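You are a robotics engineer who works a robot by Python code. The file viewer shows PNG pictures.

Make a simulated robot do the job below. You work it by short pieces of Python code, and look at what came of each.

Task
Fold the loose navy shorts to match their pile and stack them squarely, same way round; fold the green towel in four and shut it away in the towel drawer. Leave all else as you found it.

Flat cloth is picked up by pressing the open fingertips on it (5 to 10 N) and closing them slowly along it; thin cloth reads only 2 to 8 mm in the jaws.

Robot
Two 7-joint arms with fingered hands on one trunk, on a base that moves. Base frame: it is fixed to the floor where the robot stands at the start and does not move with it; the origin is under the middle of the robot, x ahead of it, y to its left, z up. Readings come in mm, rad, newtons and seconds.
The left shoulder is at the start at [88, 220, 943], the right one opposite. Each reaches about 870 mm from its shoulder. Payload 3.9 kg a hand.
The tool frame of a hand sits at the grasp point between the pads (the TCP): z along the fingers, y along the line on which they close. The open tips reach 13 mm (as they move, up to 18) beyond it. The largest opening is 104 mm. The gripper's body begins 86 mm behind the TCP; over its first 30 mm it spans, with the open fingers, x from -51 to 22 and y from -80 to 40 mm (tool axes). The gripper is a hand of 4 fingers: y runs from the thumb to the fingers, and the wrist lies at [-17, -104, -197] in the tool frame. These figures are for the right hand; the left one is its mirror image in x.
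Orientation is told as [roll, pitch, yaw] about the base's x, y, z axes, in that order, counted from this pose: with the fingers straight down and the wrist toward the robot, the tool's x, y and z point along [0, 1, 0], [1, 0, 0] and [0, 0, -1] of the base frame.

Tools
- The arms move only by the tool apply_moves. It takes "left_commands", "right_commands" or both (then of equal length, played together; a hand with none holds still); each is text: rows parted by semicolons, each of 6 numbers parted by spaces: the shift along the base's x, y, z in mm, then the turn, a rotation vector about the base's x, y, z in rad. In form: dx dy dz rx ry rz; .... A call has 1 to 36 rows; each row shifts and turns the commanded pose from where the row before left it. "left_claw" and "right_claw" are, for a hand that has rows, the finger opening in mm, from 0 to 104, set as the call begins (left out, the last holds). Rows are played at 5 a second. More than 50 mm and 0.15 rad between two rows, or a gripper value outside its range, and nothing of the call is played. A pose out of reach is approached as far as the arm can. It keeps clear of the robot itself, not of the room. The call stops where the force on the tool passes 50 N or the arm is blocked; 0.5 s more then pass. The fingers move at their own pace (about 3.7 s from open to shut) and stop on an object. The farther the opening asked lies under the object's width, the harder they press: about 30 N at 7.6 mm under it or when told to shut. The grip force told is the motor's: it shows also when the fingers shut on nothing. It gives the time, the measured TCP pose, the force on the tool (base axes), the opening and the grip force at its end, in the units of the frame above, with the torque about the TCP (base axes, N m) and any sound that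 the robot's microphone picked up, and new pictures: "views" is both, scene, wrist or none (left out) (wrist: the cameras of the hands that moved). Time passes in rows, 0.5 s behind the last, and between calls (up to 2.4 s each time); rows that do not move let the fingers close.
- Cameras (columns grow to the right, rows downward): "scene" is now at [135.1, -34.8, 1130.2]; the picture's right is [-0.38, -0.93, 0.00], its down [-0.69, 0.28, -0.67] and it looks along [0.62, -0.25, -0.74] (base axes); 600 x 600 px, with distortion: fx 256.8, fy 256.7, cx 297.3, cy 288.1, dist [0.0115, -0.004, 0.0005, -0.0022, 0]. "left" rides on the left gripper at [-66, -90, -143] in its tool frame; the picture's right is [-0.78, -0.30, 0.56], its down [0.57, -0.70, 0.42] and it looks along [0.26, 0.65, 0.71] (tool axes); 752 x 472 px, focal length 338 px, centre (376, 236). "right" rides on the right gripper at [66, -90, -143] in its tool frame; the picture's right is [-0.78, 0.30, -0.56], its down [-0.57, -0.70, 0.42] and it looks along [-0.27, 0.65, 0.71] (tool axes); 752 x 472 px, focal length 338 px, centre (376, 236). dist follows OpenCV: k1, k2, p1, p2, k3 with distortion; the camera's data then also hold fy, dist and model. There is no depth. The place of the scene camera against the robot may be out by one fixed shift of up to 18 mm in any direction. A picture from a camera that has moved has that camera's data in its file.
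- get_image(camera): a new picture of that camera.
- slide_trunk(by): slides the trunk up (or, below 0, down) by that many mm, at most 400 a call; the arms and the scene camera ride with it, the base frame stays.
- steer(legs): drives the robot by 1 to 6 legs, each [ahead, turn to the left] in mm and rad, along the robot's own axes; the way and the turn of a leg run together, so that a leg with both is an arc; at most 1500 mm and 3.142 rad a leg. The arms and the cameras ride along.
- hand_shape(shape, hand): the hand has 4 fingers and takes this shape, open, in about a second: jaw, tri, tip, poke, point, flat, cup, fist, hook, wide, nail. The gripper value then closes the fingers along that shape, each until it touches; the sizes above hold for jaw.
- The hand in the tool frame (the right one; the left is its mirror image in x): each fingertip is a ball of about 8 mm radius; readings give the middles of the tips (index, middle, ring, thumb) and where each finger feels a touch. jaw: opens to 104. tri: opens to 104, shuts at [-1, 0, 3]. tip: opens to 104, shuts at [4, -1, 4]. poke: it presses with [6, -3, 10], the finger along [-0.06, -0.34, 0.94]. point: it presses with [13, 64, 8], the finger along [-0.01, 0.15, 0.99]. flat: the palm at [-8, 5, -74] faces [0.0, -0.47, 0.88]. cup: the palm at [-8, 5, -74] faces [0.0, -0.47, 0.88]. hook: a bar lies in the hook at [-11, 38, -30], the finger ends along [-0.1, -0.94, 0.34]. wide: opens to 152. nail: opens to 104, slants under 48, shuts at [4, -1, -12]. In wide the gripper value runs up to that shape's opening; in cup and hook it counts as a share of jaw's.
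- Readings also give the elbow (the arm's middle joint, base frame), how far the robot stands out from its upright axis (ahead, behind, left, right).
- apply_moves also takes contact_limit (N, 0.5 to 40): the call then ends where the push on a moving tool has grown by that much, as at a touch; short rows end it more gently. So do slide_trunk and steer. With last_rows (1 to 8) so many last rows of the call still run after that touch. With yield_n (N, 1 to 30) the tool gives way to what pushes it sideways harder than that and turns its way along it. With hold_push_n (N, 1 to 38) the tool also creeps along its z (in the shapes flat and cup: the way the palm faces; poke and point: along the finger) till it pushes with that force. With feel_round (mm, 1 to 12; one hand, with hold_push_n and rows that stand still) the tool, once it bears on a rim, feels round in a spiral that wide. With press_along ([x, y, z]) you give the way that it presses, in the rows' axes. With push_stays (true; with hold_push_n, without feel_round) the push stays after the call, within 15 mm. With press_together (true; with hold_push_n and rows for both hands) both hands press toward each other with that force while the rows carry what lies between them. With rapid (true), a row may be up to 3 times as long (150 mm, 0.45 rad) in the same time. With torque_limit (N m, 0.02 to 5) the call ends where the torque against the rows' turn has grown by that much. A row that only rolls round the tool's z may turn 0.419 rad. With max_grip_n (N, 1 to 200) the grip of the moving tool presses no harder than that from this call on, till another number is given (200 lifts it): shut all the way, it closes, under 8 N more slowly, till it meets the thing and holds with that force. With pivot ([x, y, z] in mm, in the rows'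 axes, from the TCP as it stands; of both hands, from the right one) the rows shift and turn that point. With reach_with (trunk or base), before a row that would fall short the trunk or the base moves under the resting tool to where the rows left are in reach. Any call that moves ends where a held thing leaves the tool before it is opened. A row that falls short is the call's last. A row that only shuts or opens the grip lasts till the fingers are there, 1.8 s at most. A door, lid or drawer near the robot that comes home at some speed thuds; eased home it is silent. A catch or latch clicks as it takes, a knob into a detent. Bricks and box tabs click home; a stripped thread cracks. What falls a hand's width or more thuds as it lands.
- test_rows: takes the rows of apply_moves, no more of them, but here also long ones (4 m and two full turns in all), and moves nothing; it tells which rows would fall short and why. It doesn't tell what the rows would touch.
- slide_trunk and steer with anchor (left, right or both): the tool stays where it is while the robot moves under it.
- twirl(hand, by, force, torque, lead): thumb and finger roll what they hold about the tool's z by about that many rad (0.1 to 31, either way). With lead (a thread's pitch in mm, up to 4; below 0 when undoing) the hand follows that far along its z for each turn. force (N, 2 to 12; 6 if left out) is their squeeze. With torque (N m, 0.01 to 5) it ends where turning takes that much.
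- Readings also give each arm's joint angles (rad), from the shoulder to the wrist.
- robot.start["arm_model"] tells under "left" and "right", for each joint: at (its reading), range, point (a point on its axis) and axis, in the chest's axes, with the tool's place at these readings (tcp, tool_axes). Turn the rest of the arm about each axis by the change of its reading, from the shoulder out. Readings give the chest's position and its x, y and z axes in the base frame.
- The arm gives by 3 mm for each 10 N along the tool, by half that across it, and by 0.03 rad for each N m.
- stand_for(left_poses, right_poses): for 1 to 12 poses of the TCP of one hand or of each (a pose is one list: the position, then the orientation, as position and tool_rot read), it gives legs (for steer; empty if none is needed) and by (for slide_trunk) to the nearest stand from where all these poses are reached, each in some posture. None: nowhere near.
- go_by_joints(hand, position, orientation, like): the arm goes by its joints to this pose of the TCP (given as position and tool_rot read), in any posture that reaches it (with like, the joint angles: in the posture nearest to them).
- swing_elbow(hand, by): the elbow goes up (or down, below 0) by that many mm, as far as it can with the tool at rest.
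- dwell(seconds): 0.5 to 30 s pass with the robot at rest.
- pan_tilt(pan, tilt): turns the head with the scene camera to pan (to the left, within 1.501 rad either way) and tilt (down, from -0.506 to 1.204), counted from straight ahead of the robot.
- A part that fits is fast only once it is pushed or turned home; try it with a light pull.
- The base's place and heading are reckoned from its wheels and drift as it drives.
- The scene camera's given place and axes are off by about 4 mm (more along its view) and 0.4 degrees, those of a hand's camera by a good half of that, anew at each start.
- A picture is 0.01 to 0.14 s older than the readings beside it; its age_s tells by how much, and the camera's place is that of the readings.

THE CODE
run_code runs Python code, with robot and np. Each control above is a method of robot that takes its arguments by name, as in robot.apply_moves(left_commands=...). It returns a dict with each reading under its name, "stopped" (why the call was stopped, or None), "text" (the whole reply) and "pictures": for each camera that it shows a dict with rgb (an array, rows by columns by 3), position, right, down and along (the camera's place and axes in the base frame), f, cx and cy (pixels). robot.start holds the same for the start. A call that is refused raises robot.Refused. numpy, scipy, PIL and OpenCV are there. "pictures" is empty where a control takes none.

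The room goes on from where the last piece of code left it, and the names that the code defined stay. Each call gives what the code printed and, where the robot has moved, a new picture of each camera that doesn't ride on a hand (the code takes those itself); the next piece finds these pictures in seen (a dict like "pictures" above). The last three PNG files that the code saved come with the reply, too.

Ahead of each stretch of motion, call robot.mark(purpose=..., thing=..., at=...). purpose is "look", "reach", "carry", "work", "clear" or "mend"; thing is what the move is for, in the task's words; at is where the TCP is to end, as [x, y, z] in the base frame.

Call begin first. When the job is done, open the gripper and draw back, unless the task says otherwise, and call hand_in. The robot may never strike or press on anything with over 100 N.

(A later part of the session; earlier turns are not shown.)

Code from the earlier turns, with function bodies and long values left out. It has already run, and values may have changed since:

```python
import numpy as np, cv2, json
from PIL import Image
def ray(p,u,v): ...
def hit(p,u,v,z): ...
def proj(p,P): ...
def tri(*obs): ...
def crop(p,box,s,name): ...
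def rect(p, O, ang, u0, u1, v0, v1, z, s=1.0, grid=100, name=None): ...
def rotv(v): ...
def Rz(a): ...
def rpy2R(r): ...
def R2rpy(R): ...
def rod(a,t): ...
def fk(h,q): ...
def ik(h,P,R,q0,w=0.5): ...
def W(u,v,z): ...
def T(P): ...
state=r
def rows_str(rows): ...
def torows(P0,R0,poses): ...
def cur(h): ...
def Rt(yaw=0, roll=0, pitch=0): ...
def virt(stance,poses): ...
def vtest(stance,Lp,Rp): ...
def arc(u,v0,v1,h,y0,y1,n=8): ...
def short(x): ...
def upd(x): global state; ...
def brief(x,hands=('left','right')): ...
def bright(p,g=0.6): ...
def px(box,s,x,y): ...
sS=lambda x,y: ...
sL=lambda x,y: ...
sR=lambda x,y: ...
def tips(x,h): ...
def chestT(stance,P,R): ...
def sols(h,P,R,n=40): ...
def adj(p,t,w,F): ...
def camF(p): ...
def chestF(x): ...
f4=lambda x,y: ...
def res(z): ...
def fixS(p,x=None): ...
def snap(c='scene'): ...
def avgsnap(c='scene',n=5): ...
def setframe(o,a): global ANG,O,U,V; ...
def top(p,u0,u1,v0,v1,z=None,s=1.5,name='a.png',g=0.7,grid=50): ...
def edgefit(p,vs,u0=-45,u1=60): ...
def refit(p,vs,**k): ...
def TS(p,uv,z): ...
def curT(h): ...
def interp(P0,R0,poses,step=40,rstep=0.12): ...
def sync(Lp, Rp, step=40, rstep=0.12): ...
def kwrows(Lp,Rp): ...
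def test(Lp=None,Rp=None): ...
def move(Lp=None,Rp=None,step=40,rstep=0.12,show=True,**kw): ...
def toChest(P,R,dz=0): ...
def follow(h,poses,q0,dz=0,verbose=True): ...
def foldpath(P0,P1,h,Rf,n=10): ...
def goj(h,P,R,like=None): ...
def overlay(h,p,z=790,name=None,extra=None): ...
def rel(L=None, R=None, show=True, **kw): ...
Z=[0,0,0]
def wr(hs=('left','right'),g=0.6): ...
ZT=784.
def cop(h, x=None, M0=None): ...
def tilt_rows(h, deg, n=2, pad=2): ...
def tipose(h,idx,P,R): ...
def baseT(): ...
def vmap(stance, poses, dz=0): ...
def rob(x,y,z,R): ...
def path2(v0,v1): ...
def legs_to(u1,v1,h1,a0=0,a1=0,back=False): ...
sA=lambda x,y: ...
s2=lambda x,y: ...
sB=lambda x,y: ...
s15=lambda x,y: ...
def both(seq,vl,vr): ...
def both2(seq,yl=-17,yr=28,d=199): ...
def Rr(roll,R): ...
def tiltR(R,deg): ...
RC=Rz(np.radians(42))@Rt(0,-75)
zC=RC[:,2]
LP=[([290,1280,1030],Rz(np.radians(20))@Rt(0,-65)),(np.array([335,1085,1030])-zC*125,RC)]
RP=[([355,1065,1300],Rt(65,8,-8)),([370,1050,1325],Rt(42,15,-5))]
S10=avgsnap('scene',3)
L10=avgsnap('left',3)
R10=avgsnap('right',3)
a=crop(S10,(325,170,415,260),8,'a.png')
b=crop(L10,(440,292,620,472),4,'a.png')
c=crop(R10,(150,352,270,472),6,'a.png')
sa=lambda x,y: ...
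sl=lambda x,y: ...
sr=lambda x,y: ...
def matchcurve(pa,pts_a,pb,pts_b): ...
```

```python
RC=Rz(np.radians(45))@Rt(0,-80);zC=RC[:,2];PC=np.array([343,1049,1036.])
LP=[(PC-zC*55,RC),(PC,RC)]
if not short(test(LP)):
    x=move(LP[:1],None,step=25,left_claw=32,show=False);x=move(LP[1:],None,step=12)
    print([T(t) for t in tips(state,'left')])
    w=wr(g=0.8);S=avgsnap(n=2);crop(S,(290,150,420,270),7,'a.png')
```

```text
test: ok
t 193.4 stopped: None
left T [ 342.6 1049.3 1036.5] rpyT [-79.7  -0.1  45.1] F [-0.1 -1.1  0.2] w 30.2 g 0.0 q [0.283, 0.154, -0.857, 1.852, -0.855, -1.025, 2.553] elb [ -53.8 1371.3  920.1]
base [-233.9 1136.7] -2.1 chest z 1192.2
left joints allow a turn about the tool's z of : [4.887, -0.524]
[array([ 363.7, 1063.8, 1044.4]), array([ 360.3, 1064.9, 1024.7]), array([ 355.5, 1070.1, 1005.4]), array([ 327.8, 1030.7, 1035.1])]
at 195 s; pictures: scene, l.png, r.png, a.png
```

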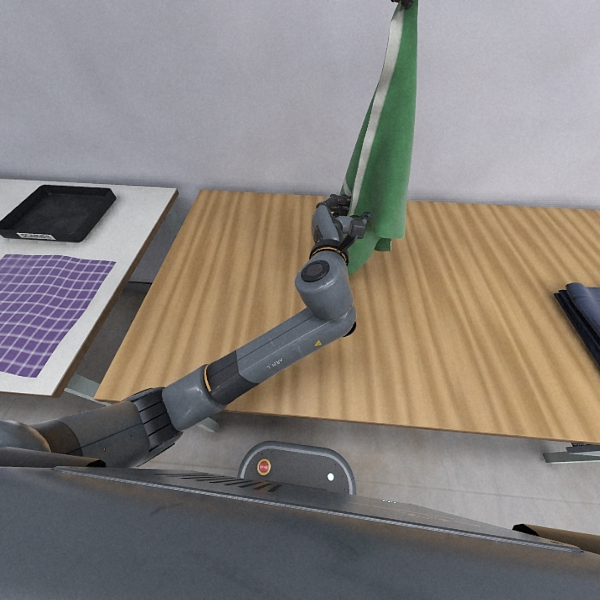

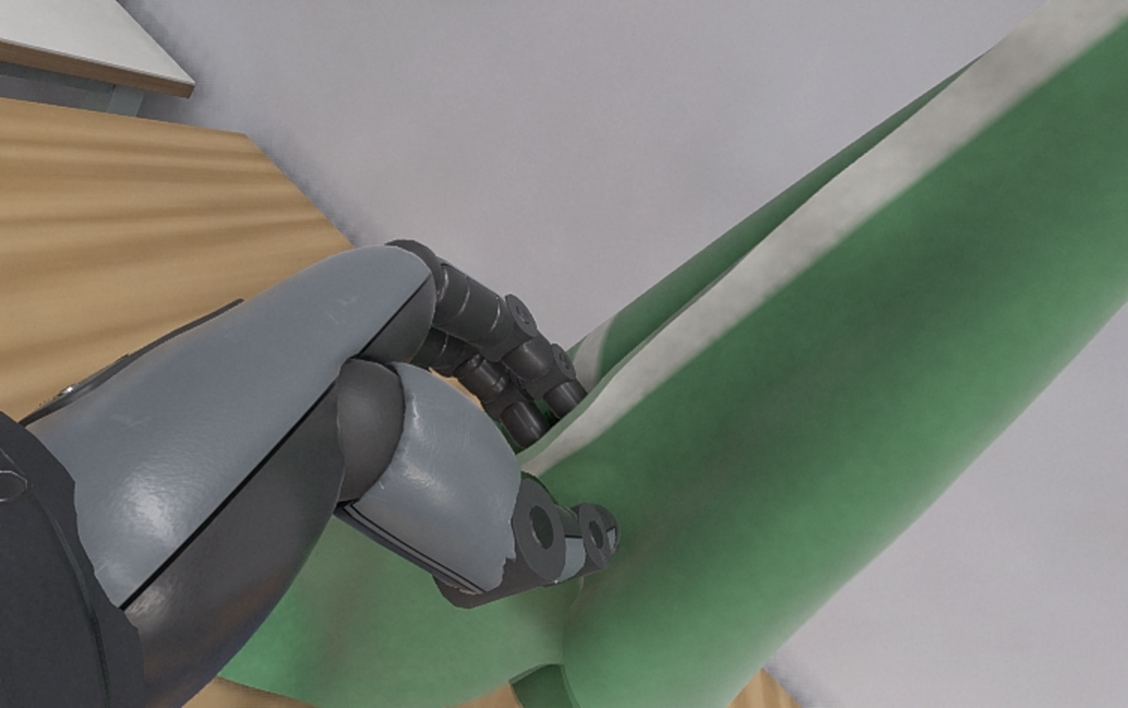

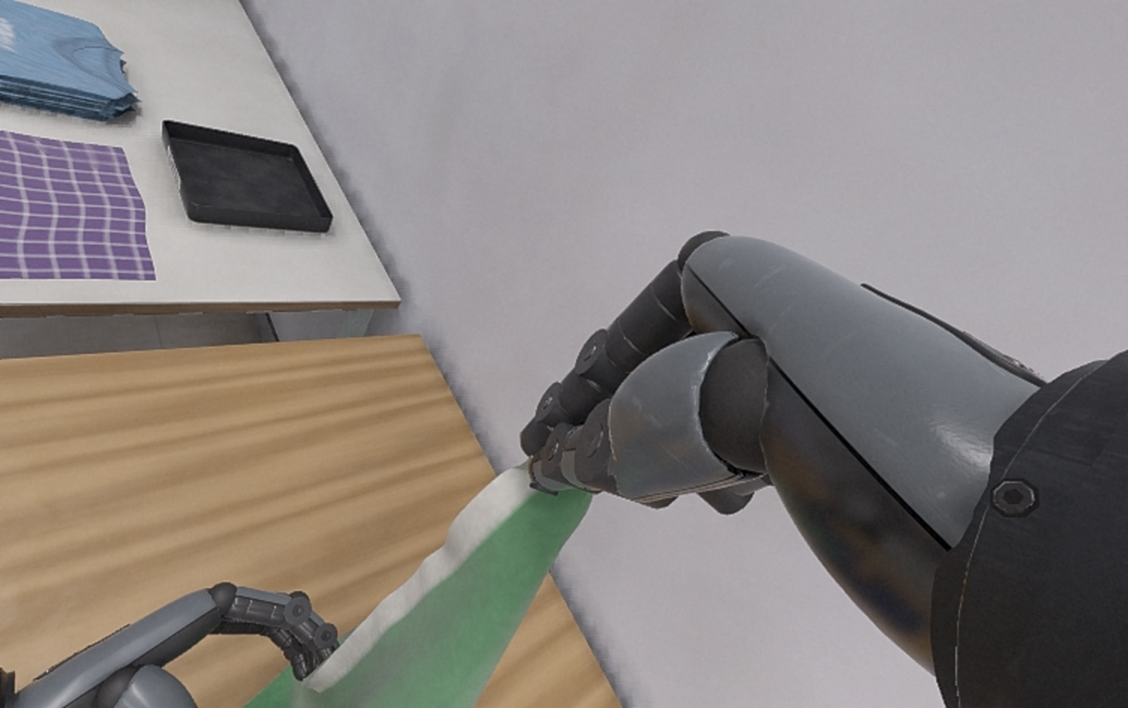

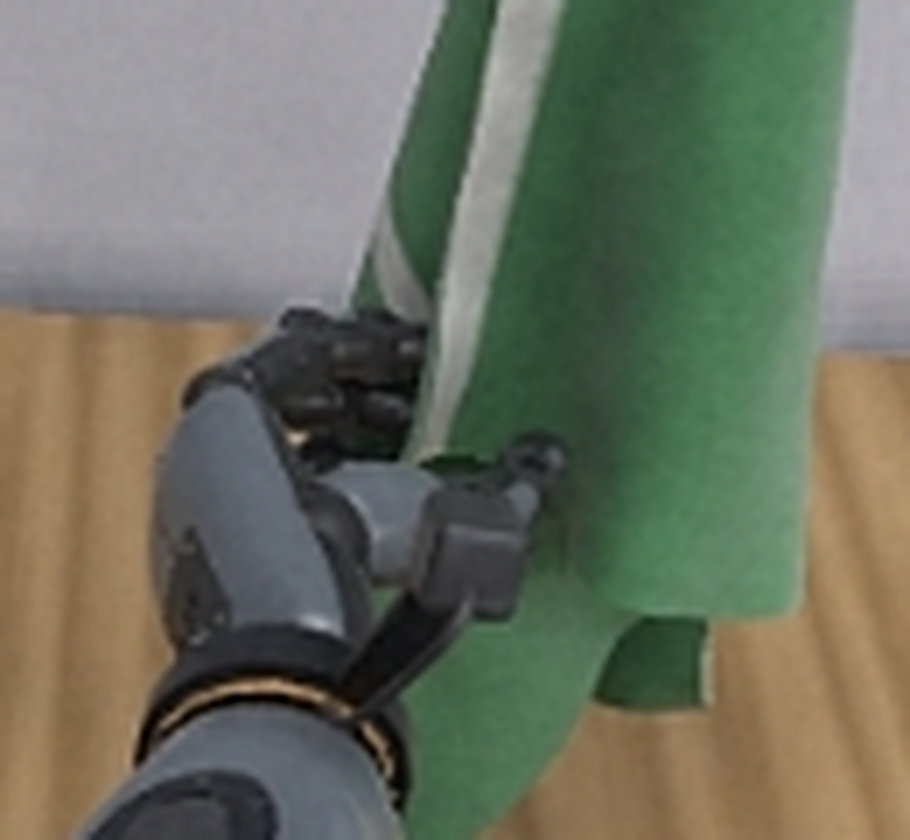

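```python
x=rel([zC*3]+[Z]*6,None,left_claw=0);print(x['left_fingertips'])
robot.mark(purpose="work",thing="green towel, spread it between the hands",at=W(450,1045,1310).tolist())
LP=[([355,1095,1090],Rz(np.radians(32))@Rt(0,-68)),([400,1130,1200],Rz(np.radians(15))@Rt(0,-48)),([450,1040,1310],Rt(0,-25,-10))]
RP=[([380,1000,1325],Rt(30,25,-5)),([415,895,1320],Rt(12,42,-8)),([450,760,1310],Rt(0,55,-10))]
def lay(u,z,p,vl=1040,vr=757): return ([u,vl,z],Rt(0,-25,p)),([u,vr,z],Rt(0,55,p))
tail=[lay(560,1270,-15),lay(130,1010,-25),lay(300,950,0),lay(430,810,15)]
x=test(LP+[a for a,b in tail],RP+[b for a,b in tail])
if not short(test(LP,RP)):
    x=move(LP,RP,step=24,rstep=0.1)
    w=wr(g=0.8)
```

```text
t 197.7 stopped: None
left T [ 344.8 1048.  1035.9] rpyT [-79.7  -0.1  45.1] F [-0.1 -1.1  0.2] w 0.0 g 30.1 q [0.29, 0.148, -0.855, 1.841, -0.855, -1.021, 2.553] elb [ -52.6 1369.5  920.1]
base [-233.9 1136.7] -2.1 chest z 1192.2
left_mean force : [-0.82, -0.92, 0.18]
right_mean force : [0.45, 0.36, -0.64]
left joints allow a turn about the tool's z of : [4.887, -0.524]
[[-8.0, 4.4, 5.7], [11.4, 3.9, 3.7], [29.4, 0.8, 0.8], [1.8, -9.2, 3.2]]
test: {'right': 'row 4, 5, 7 (row 4: the arm is stretched; short by 67.0 mm and 0.052 rad; the last pose is in reach with the trunk moved by -100.0 mm; with reach_with the robot looks for a place from which the rows are in reach)'}
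test: ok
t 202.4 stopped: None
left T [ 450.6 1038.3 1309.8] rpyT [-25.4 -10.1   0.2] F [ 0.1 -0.4  0.6] w 0.0 g 29.9 q [1.548, 0.403, -0.607, 1.333, 0.808, -1.477, 1.152] elb [ 152.3 1348.5 1231.1]
right T [ 449.6  759.5 1309.9] rpyT [54.9 -9.7 -0.1] F [ 0.5  0.7 -0.1] w 0.0 g 30.5 q [1.571, 1.335, -1.07, 0.902, 2.471, -1.159, 0.168] elb [   8.   691.4 1294. ]
base [-233.9 1136.7] -2.1 chest z 1191.1
left joints allow a turn about the tool's z of : [1.571, -1.047]
right joints allow a turn about the tool's z of : [1.047, -0.524]
at 203 s; pictures: scene, l.png, r.png
```

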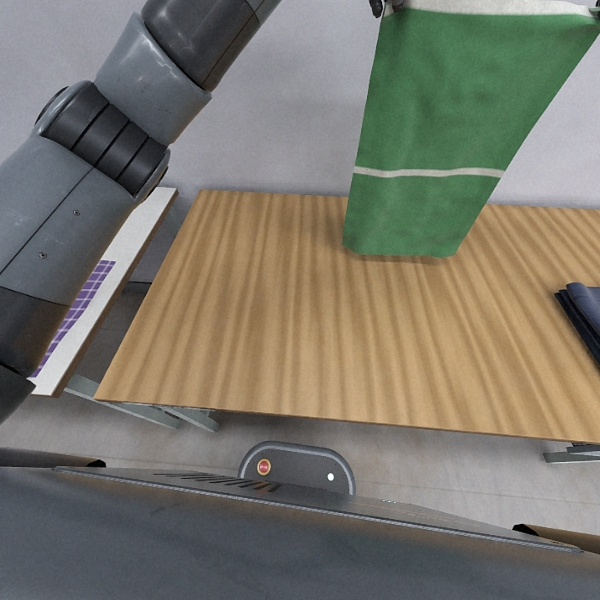

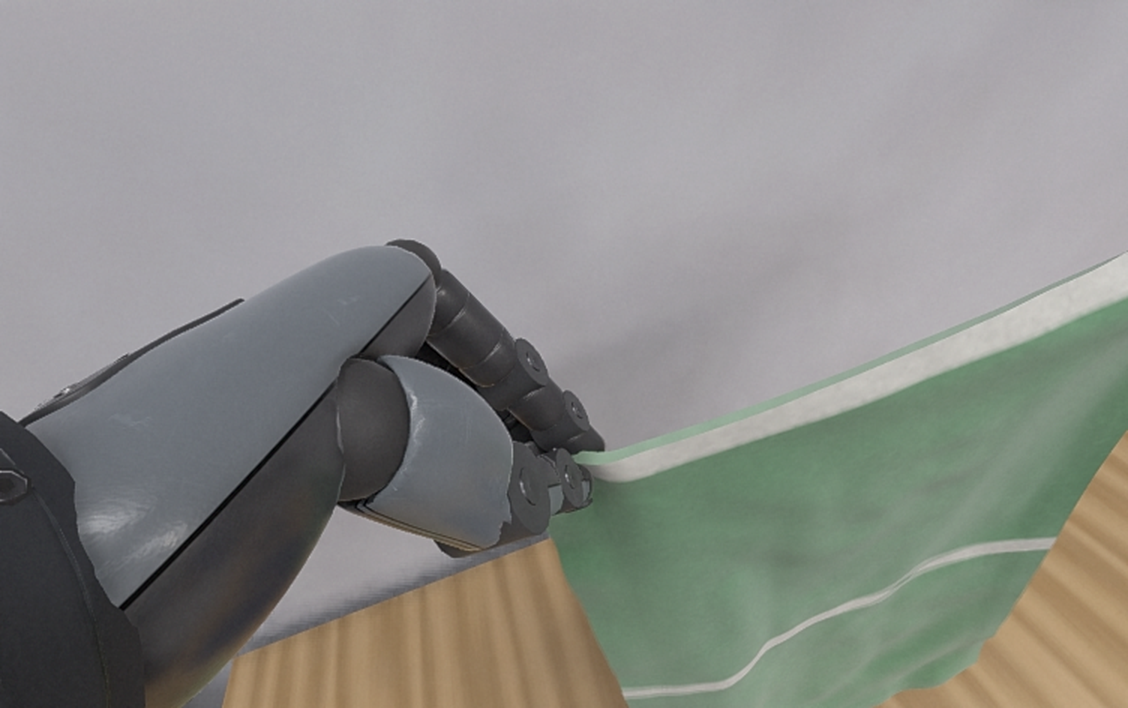

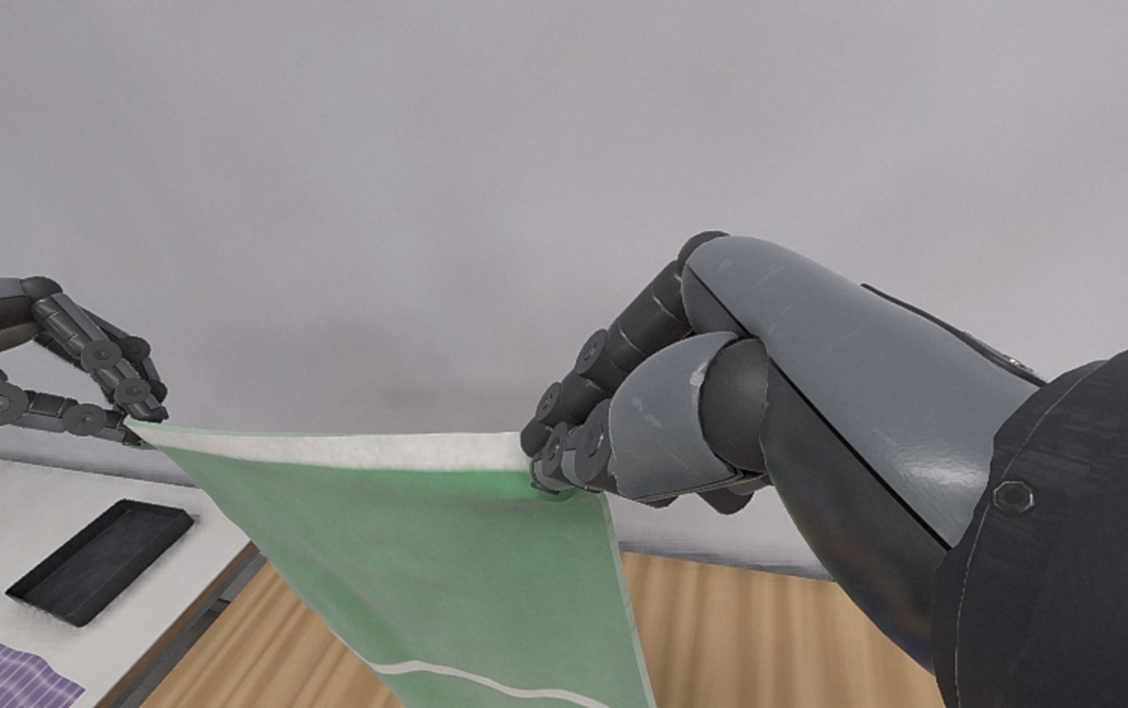

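```python
print(baseT(), curT('left'), curT('right'))
S=snap('scene')
from PIL import Image
Image.fromarray(S['rgb']).resize((1200,1200),Image.LANCZOS).save('s.png')
```

```text
(np.float64(-233.9225122990818), np.float64(1136.7096890134017), np.float64(-2.1254707028967412)) (array([ 450.6, 1038.3, 1309.8]), array([[ 0.1,  1. ,  0.2],
       [ 0.9,  0. , -0.4],
       [-0.4,  0.2, -0.9]])) (array([ 449.6,  759.5, 1309.9]), array([[-0.1,  1. ,  0.1],
       [ 0.6, -0. ,  0.8],
       [ 0.8,  0.2, -0.6]]))
at 206 s; pictures: s.png
```

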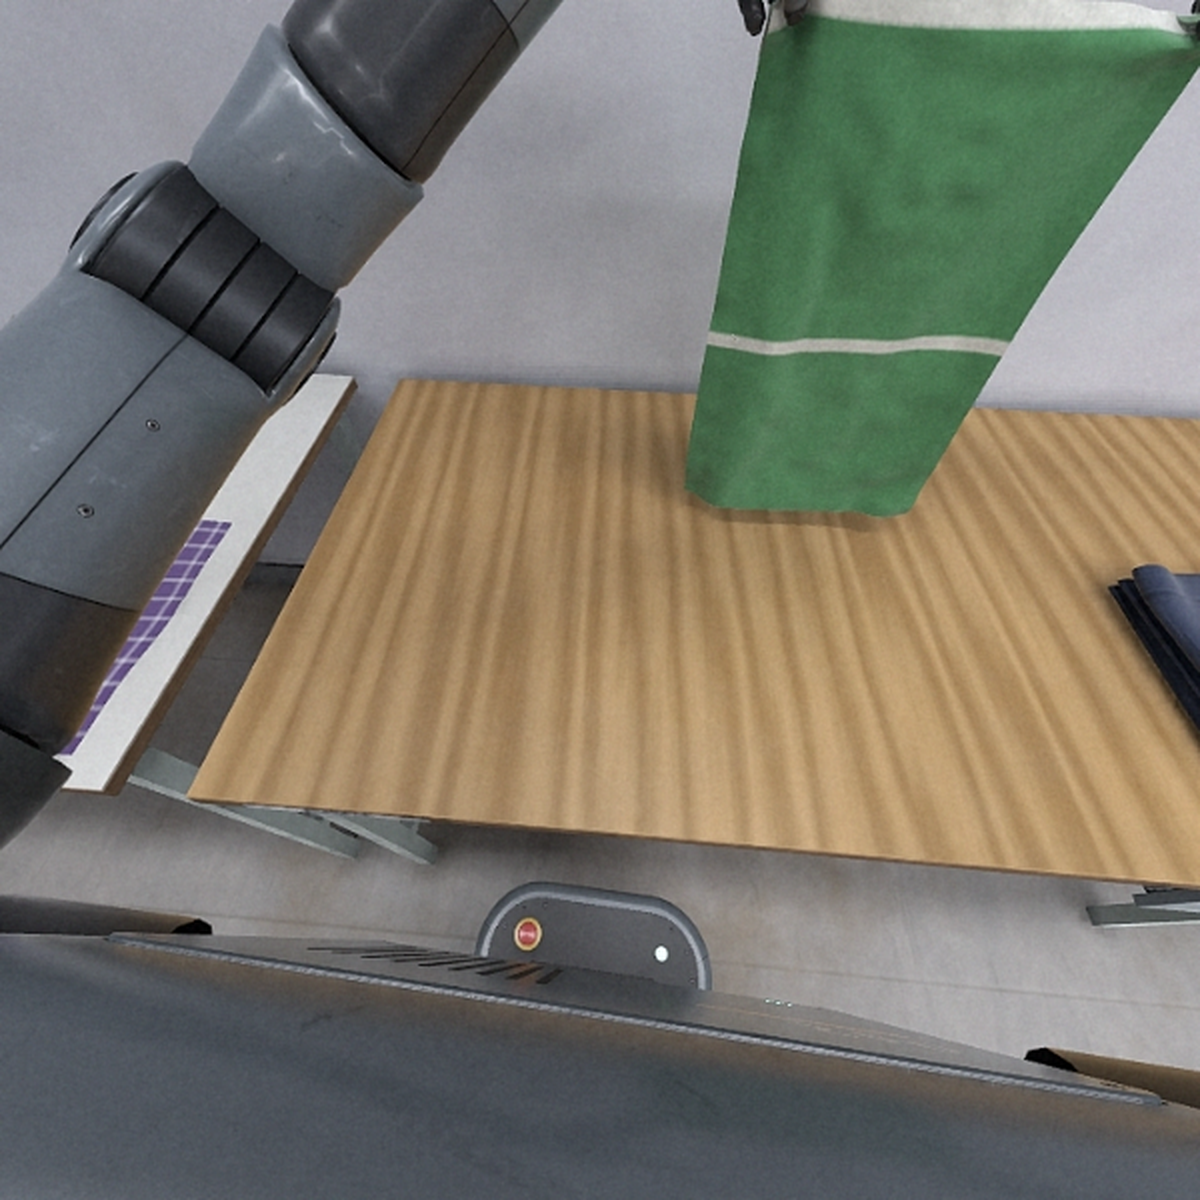

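```python
ws=wr()
brief(state)
for h in ('left','right'):
    print(h,state[h+'_fingertips'],[T(t) for t in tips(state,h)], T(ws[h]['position']))
S=avgsnap('scene',4)
print(T(S['position']))
crop(S,(320,0,600,280),4,'a.png')
```

```text
t 202.4 stopped: None
left T [ 450.6 1038.3 1309.8] rpyT [-25.4 -10.1   0.2] F [ 0.1 -0.4  0.6] w 0.0 g 29.9 q [1.548, 0.403, -0.607, 1.333, 0.808, -1.477, 1.152] elb [ 152.3 1348.5 1231.1]
right T [ 449.6  759.5 1309.9] rpyT [54.9 -9.7 -0.1] F [ 0.5  0.7 -0.1] w 0.0 g 30.5 q [1.571, 1.335, -1.07, 0.902, 2.471, -1.159, 0.168] elb [   8.   691.4 1294. ]
base [-233.9 1136.7] -2.1 chest z 1191.1
left joints allow a turn about the tool's z of : [1.571, -1.047]
right joints allow a turn about the tool's z of : [1.047, -0.524]
left [[-6.8, 3.7, 3.3], [11.6, 5.1, 4.5], [28.9, -0.3, 0.7], [2.0, -6.4, 1.4]] [array([ 454.3, 1030.7, 1310.4]), array([ 457.2, 1046.9, 1301.8]), array([ 452.5, 1064.1, 1296.9]), array([ 444.7, 1039.5, 1306.6])] [ 334.1 1039.2 1449.5]
right [[7.6, 1.6, 4.3], [-11.0, 5.0, 5.8], [-29.8, -4.6, -64.5], [-2.1, -3.6, 4.5]] [array([ 450.6,  767.4, 1313.9]), array([ 456.6,  757.9, 1298.6]), array([ 442.9,  689.6, 1321.7]), array([ 446.8,  762. , 1305. ])] [ 337.   680.5 1429.6]
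[ -94.  1136.7 1365.6]
at 206 s; pictures: l.png, r.png, a.png
```

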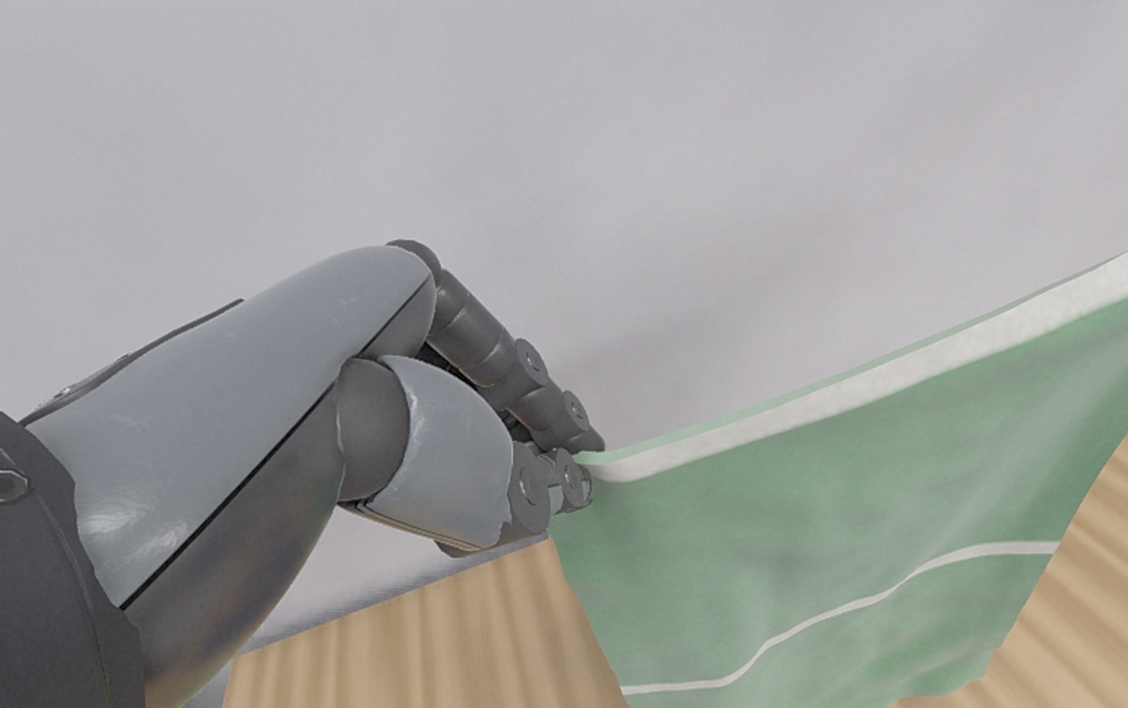

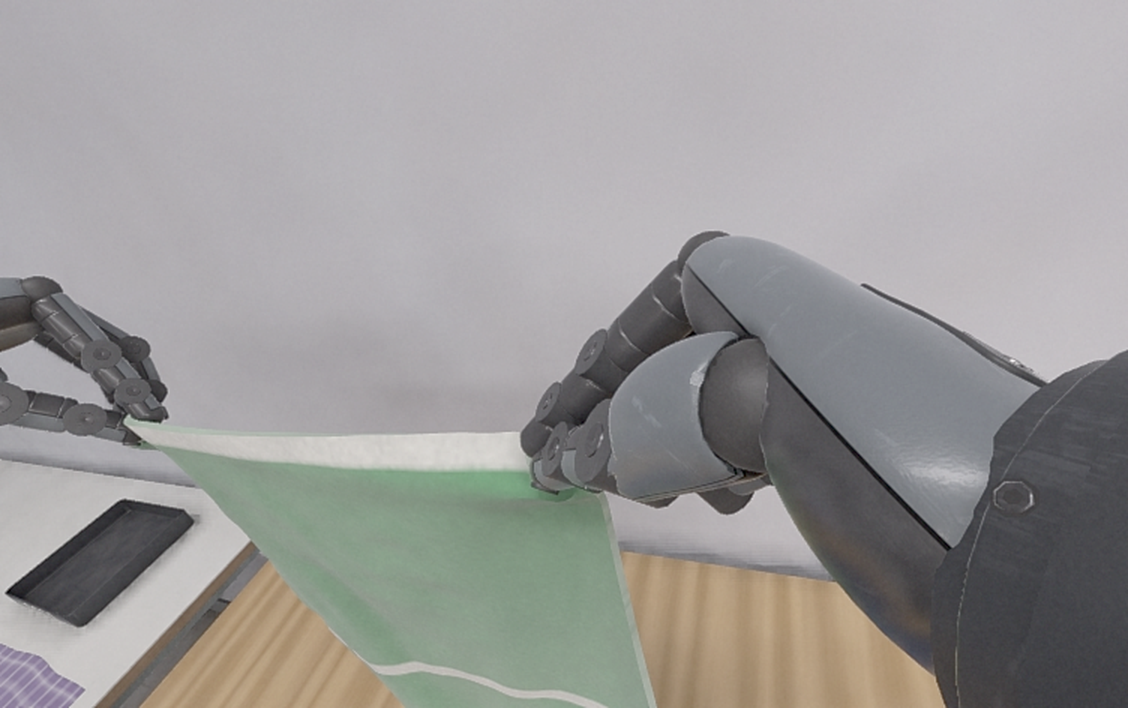

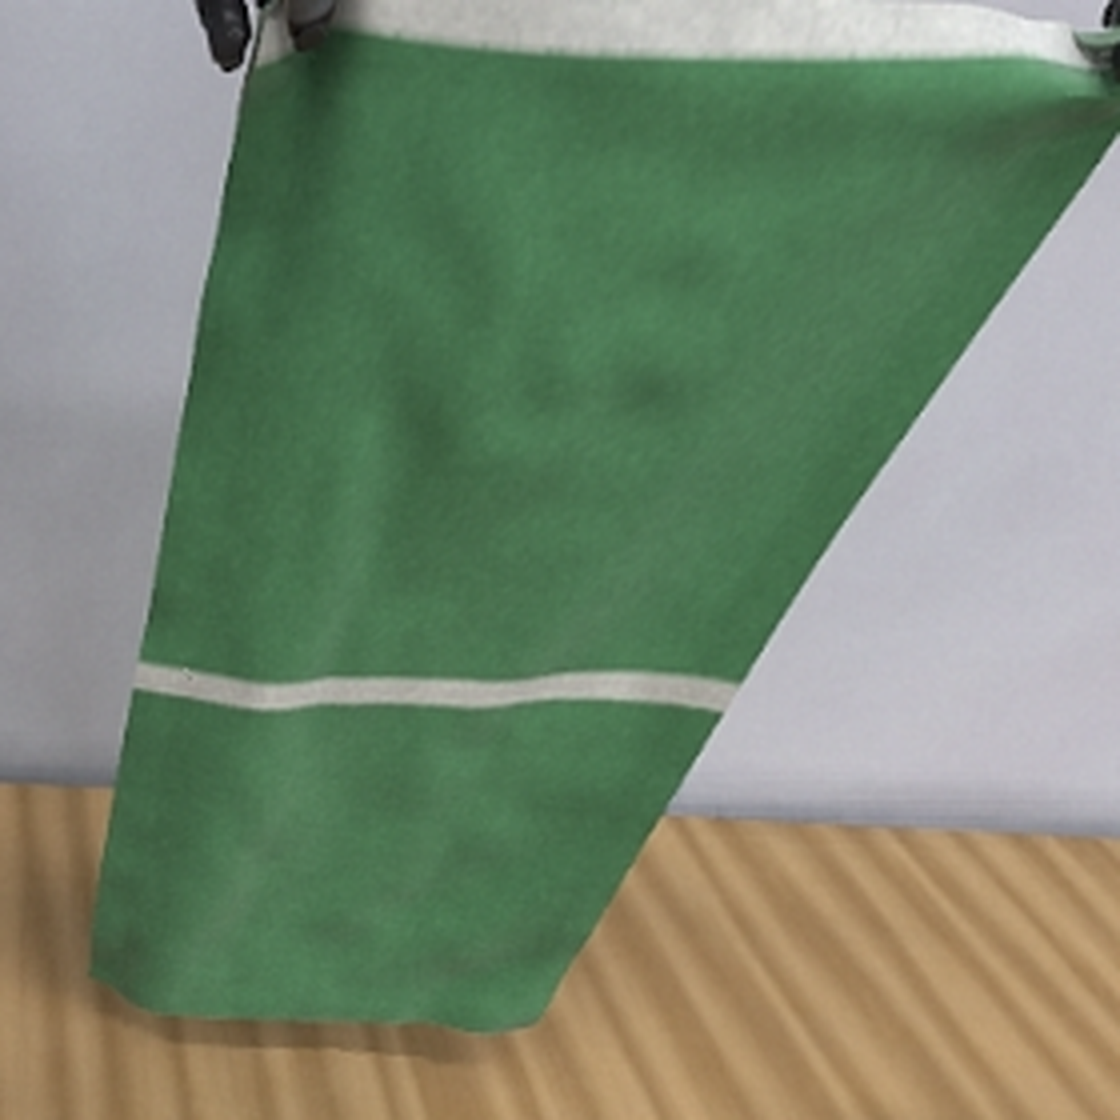

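```python
def path(dv,ue,rl,rr,pn,pe,zn=1000,back=270):
    pts=[(ue+60,1270,-10),(ue-20,1228,-10),(ue-back/2-20,(1228+zn)/2,(pn-10)/2),(ue-back,zn,pn),(ue-170,965,(pn+pe)/2),(ue-60,880,pe),(ue,812,pe)]
    L=[((u,1039+dv,z),Rt(0,rl,p)) for u,z,p in pts];R=[((u,759+dv,z),Rt(0,rr,p)) for u,z,p in pts]
    return L,R
for dv,ue,rl,rr,pn,pe in [(0,380,-25,45,-10,20),(60,380,-25,50,-10,20),(120,380,-25,50,-10,20),(120,380,-25,50,10,30),(120,420,-25,50,0,20),(60,340,-25,50,10,30)]:
    L,R=path(dv,ue,rl,rr,pn,pe)
    print(dv,ue,rl,rr,pn,pe);x=test(L,R)
print(x['text'][:1500])
```

```text
0 380 -25 45 -10 20
test: ok
60 380 -25 50 -10 20
test: {'left': "row 4, 5 (row 4: the arm would meet the robot's body; short by 68.0 mm and 0.0 rad; another posture of the arm reaches the last pose; with reach_with the robot looks for a place from which the rows are in reach)"}
120 380 -25 50 -10 20
test: {'left': "row 4, 5 (row 4: the arm would meet the robot's body; short by 143.0 mm and 0.0 rad; another posture of the arm reaches the last pose; with reach_with the robot looks for a place from which the rows are in reach)"}
120 380 -25 50 10 30
test: {'left': 'row 4, 5 (row 4: joint 4, 6 at its end (1 is at the shoulder); short by 142.0 mm and 0.14 rad; another posture of the arm reaches the last pose; with reach_with the robot looks for a place from which the rows are in reach)'}
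120 420 -25 50 0 20
test: {'left': "row 4 (row 4: the arm would meet the robot's body; short by 58.0 mm and 0.035 rad; another posture of the arm reaches the last pose; with reach_with the robot looks for a place from which the rows are in reach)"}
60 340 -25 50 10 30
test: {'left': 'row 4, 5 (row 4: joint 4, 6 at its end (1 is at the shoulder); short by 159.0 mm and 0.157 rad; another posture of the arm reaches the last pose; with reach_with the robot looks for a place from which the rows are in reach)'}
left hand would fall short: row 4, 5 (row 4: joint 4, 6 at its end (1 is at the shoulder); short by 159.0 mm and 0.157 rad; another posture of the arm reaches the last pose; with reach_with the robot looks for a place from which the rows are in reach)
left fingertips at the last pose, as now bent (base frame): [[1387.0, 431.0, 809.0], [1394.0, 445.0, 802.0], [1399.0, 464.0, 800.0], [1385.0, 444.0, 812.0]]
right fingertips at the last pose, as now bent (base frame): [[1229.0, 218.0, 814.0], [1220.0, 213.0, 800.0], [1185.0, 156.0, 831.0], [1219.0, 218.0, 811.0]]
at 206 s; pictures: scene
```

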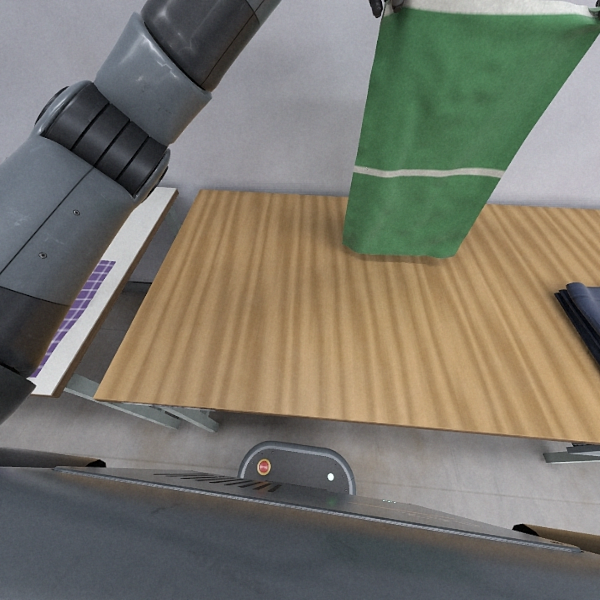

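```python
for a in [(0,380,-25,50,-10,30),(0,400,-25,50,-10,30),(0,420,-25,45,-10,20),(20,400,-25,50,-10,30),(0,380,-35,50,-10,40),(0,360,-25,50,-10,40),(0,380,-25,50,-10,30,980,295)]:
    L,R=path(*a)
    print(a);x=test(L,R)
L,R=path(0,380,-25,48,-10,30)
follow('left',L,state['left_joint angles']);follow('right',R,state['right_joint angles'])
print([ (j['range']) for j in robot.start['arm_model']['right']['joints']] if 'joints' in robot.start['arm_model']['right'] else robot.start['arm_model']['right'])
```

```text
(0, 380, -25, 50, -10, 30)
test: ok
(0, 400, -25, 50, -10, 30)
test: {'right': 'row 7 (row 7: the arm is stretched; short by 19.0 mm and 0.0 rad; the last pose is in reach with the trunk moved by -50.0 mm; with reach_with the robot looks for a place from which the rows are in reach)'}
(0, 420, -25, 45, -10, 20)
test: {'right': 'row 7 (row 7: the arm is stretched; short by 9.0 mm and 0.0 rad; the last pose is in reach with the trunk moved by -50.0 mm; with reach_with the robot looks for a place from which the rows are in reach)'}
(20, 400, -25, 50, -10, 30)
test: {'right': 'row 7 (row 7: the arm is stretched; short by 7.0 mm and 0.0 rad; the last pose is in reach with the trunk moved by -50.0 mm; with reach_with the robot looks for a place from which the rows are in reach)'}
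(0, 380, -35, 50, -10, 40)
test: {'left': "row 4 (row 4: the arm would meet the robot's body; short by 10.0 mm and 0.0 rad; another posture of the arm reaches the last pose; with reach_with the robot looks for a place from which the rows are in reach)", 'right': 'row 7 (row 7: the arm is stretched; short by 22.0 mm and 0.0 rad; the last pose is in reach with the trunk moved by -50.0 mm; with reach_with the robot looks for a place from which the rows are in reach)'}
(0, 360, -25, 50, -10, 40)
test: {'left': "row 4 (row 4: the arm would meet the robot's body; short by 20.0 mm and 0.0 rad; another posture of the arm reaches the last pose; with reach_with the robot looks for a place from which the rows are in reach)"}
(0, 380, -25, 50, -10, 30, 980, 295)
test: {'left': "row 4 (row 4: the arm would meet the robot's body; short by 25.0 mm and 0.0 rad; another posture of the arm reaches the last pose; with reach_with the robot looks for a place from which the rows are in reach)"}
[ 440 1039 1270] [ 1.44  0.42 -0.63  1.47  0.76 -1.48  1.2 ] e0.0 [ 152.9 1362.8 1199.9]
[ 360 1039 1228] [ 1.26  0.47 -0.64  1.86  0.69 -1.62  1.37] e0.0 [ 144.8 1391.6 1151.1]
[ 225. 1039. 1114.] [ 0.96  0.51 -0.89  2.36  0.42 -1.75  1.65] e0.0 [ 108.7 1426.9 1069. ]
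[ 110 1039 1000] [ 0.47  0.36 -1.27  2.48 -0.27 -1.78  1.56] e0.1 [  -6.7 1416.5  946.4]
[ 210 1039  965] [ 0.5   0.26 -0.84  2.19  0.28 -1.71  1.4 ] e0.0 [   8.2 1392.3  950.9]
[ 320 1039  880] [ 0.7   0.16 -0.63  1.54  0.66 -1.56  1.19] e0.0 [  55.7 1353.5  985.1]
[ 380 1039  812] [ 0.83  0.09 -0.65  1.1   0.72 -1.31  1.02] e0.0 [  78.4 1325.  1011.4]
[ 440  759 1270] [ 1.51  1.44 -1.12  1.12  2.43 -1.04  0.16] e0.0 [ -17.6  673.2 1288.6]
[ 360  759 1228] [ 1.4   1.78 -1.17  1.55  2.61 -0.87  0.1 ] e0.0 [-109.7  643.1 1293.9]
[ 225.  759. 1114.] [ 1.61  2.23 -1.69  2.02  2.83 -0.73 -0.25] e0.1 [-236.   650.5 1288.5]
[ 110  759 1000] [ 1.67  2.52 -2.08  2.19  2.83 -0.77 -0.63] e0.0 [-314.6  680.9 1257.4]
[210 759 965] [ 1.66  1.98 -2.06  1.9   2.75 -0.7  -0.21] e0.0 [-167.1  637.4 1284.7]
[320 759 880] [ 1.37  1.3  -1.89  1.18  2.83 -0.95 -0.01] e0.1 [  11.1  678.9 1232.2]
[380 759 812] [ 1.1   0.8  -1.48  0.38  2.61 -1.22 -0.09] e0.5 [  78.6  763.1 1122.1]
{'at': [0.5339, 1.45648, 0.01187, 1.86436, -1.77064, 1.50133, -2.70613], 'range': [[-1.15192, 2.96706], [-0.40143, 2.56563], [-2.56563, 2.56563], [0.03491, 2.51327], [-2.86234, 2.86234], [-2.00713, 2.00713], [-3.00197, 3.00197]], 'point': [[69.9, -153.5, 0.1], [80.3, -222.2, 2.8], [98.1, -306.9, -2.4], [165.0, -500.2, 0.1], [261.1, -480.5, 56.4], [416.1, -326.3, 154.9], [449.4, -326.1, 111.2]], 'axis': [[0.0, -0.9553, 0.2956], [-0.8607, -0.1504, -0.4863], [0.2049, -0.9769, -0.0605], [-0.4762, -0.1535, 0.8658], [0.7592, 0.425, 0.4929], [-0.3403, 0.9048, -0.256], [0.6062, 0.0029, -0.7953]], 'slides': [False, False, False, False, False, False, False], 'tcp': [521.5, -309.0, -41.1], 'tool_axes': [[-0.0053, 1.0, -0.0004], [1.0, 0.0053, 0.0055], [0.0056, -0.0003, -1.0]]}
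at 206 s; pictures: scene
```

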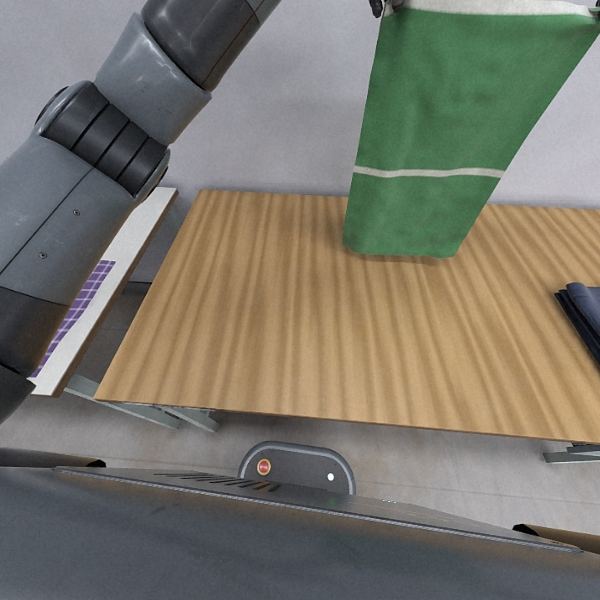

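```python
crop(bright(ws['left'],0.7),(560,340,752,472),6,'a.png')
crop(bright(S,0.7),(330,215,480,275),8,'b.png')
for dz,ue,rr,pe in [(-45,400,45,30),(-45,420,45,30),(-45,420,40,25),(-45,400,40,30)]:
    L,R=path(0,ue,-25,rr,-10,pe)
    print(dz,ue,rr,pe);test(vmap(baseT(),L[1:],dz),vmap(baseT(),R[1:],dz))
```

```text
-45 400 45 30
test: ok
-45 420 45 30
test: {'right': 'row 6 (row 6: the arm is stretched; short by 17.0 mm and 0.0 rad; the last pose is in reach with the trunk moved by -50.0 mm; with reach_with the robot looks for a place from which the rows are in reach)'}
-45 420 40 25
test: ok
-45 400 40 30
test: ok
at 206 s; pictures: scene, a.png, b.png
```

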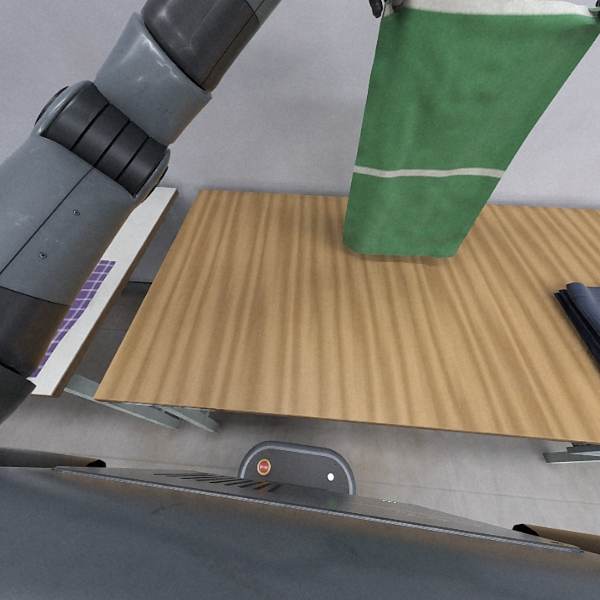

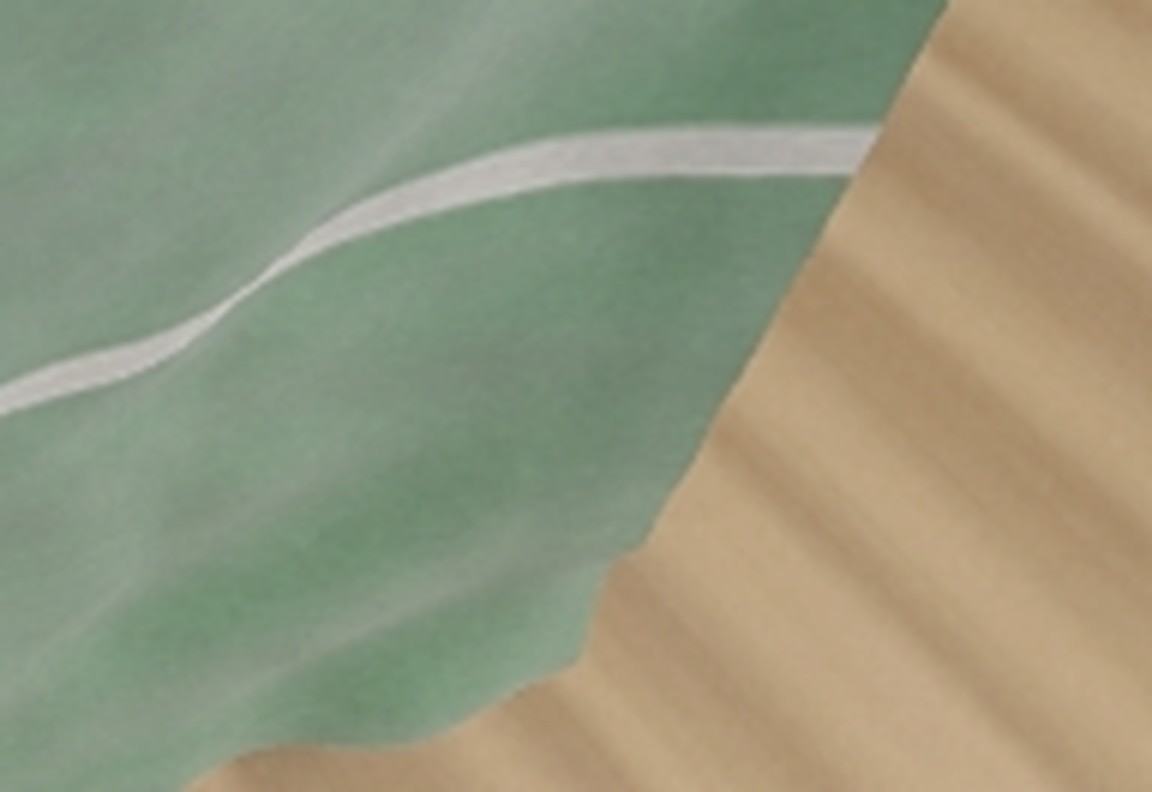

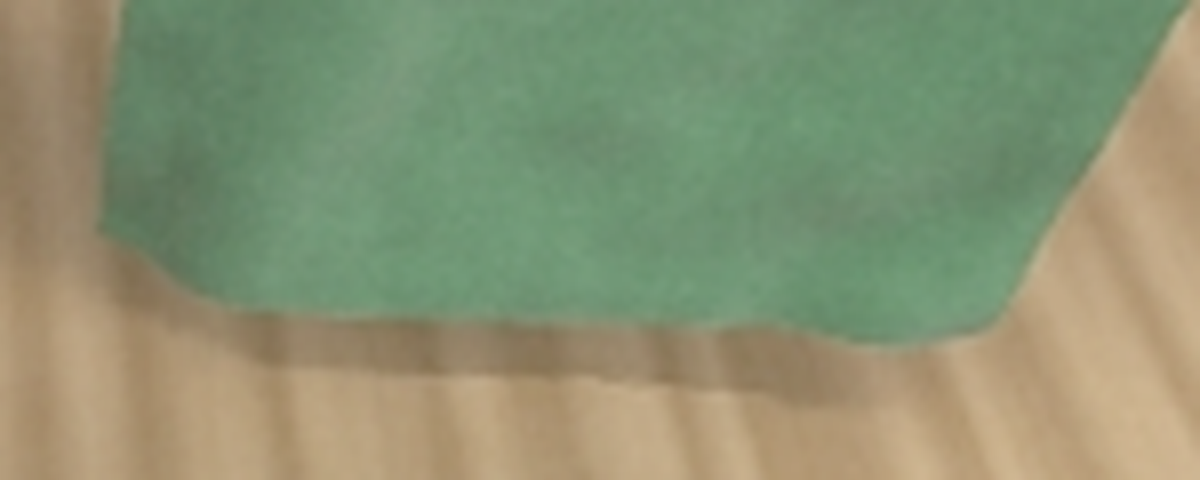

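```python
b1=(560,340,752,472);b2=(330,215,480,275)
def tt(*a):
    r=tri(*a);return (T(r[0]) if isinstance(r,tuple) else T(r)), (r[1] if isinstance(r,tuple) else None)
print('corner',tt((ws['left'],*px(b1,6,578,660)),(S,*px(b2,8,997,325))))
print('kink',tt((ws['left'],*px(b1,6,615,560)),(S,*px(b2,8,1060,205))))
b3=(320,0,600,280)
print('stripeR',tt((ws['left'],*px(b1,6,866,150)),(S,*px(b3,4,732,698))))
print('stripeL',tt((ws['left'],*s15(622,690)),(S,*px(b3,4,137,674))))
for x,y in [(100,228),(230,310),(500,320),(780,325),(880,345),(997,325)]:
    print([TS(S,px(b2,8,x,y),z).round(0) for z in (810,830)])
print('shadow',[TS(S,px(b2,8,x,y),ZT).round(0) for x,y in [(260,360),(560,375),(800,402)]])
```

```text
corner (array([423.4, 741.5, 844.6]), [np.float64(1.161192530829088), np.float64(1.1611925308292426)])
kink (array([428.6, 745. , 895.8]), [np.float64(1.3535741182223604), np.float64(1.35357411822222)])
stripeR (array([ 433.2,  756.1, 1074.5]), [np.float64(0.17618714513634062), np.float64(0.17618714513655268)])
stripeL (array([ 454.9, 1055.2, 1060.5]), [np.float64(0.18159628105965178), np.float64(0.1815962810596583)])
[array([ 480., 1044.,  810.]), array([ 459., 1047.,  830.])]
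[array([442., 997., 810.]), array([ 422., 1002.,  830.])]
[array([445., 898., 810.]), array([425., 907., 830.])]
[array([451., 796., 810.]), array([431., 808., 830.])]
[array([444., 762., 810.]), array([425., 775., 830.])]
[array([458., 717., 810.]), array([438., 732., 830.])]
shadow [array([442., 981., 784.]), array([444., 868., 784.]), array([437., 781., 784.])]
at 206 s; pictures: none, as the robot has not moved
```

```python
pts=[(462,1285,-10,53),(445,1262,-10,52),(372,1228,-10,50),(245,1114,-10,47),(120,1002,-10,45)]
L=[((u,1040,z),Rt(0,-25,p)) for u,z,p,r in pts];R=[((u,758,z),Rt(0,r,p)) for u,z,p,r in pts]
x=test(L+[((210,1040,965),Rt(0,-25,5)),((385,1040,812),Rt(0,-25,25))],R+[((210,758,965),Rt(0,45,5)),((385,758,812),Rt(0,45,25))])
if not short(x):
    robot.mark(purpose='work',thing='green towel',at=W(120,1040,1002).tolist())
    x=move(L,R,step=30)
    S=avgsnap('scene',3);ws=wr()
    Image.fromarray(bright(S,0.8)['rgb']).resize((1200,1200),Image.LANCZOS).save('s.png')
```

```text
test: ok
t 210.3 stopped: None
left T [ 119.6 1040.9 1001.8] rpyT [-25.   -9.7  -0.1] F [-0.  -1.5  1. ] w 0.0 g 30.1 q [0.641, 0.478, -1.295, 2.51, -0.112, -1.763, 1.733] elb [  37.2 1439.8  984.9]
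right T [ 119.5  758.4 1002.7] rpyT [ 45.6 -10.2  -0.1] F [ 0.4  1.9 -0.2] w 0.0 g 29.9 q [1.712, 2.532, -2.08, 2.22, 2.733, -0.73, -0.548] elb [-316.5  681.  1250.9]
base [-233.9 1136.7] -2.1 chest z 1191.5
left joints allow a turn about the tool's z of : [0.175, -0.349]
right joints allow a turn about the tool's z of : [2.967, -0.873]
at 211 s; pictures: scene, l.png, r.png, s.png
```

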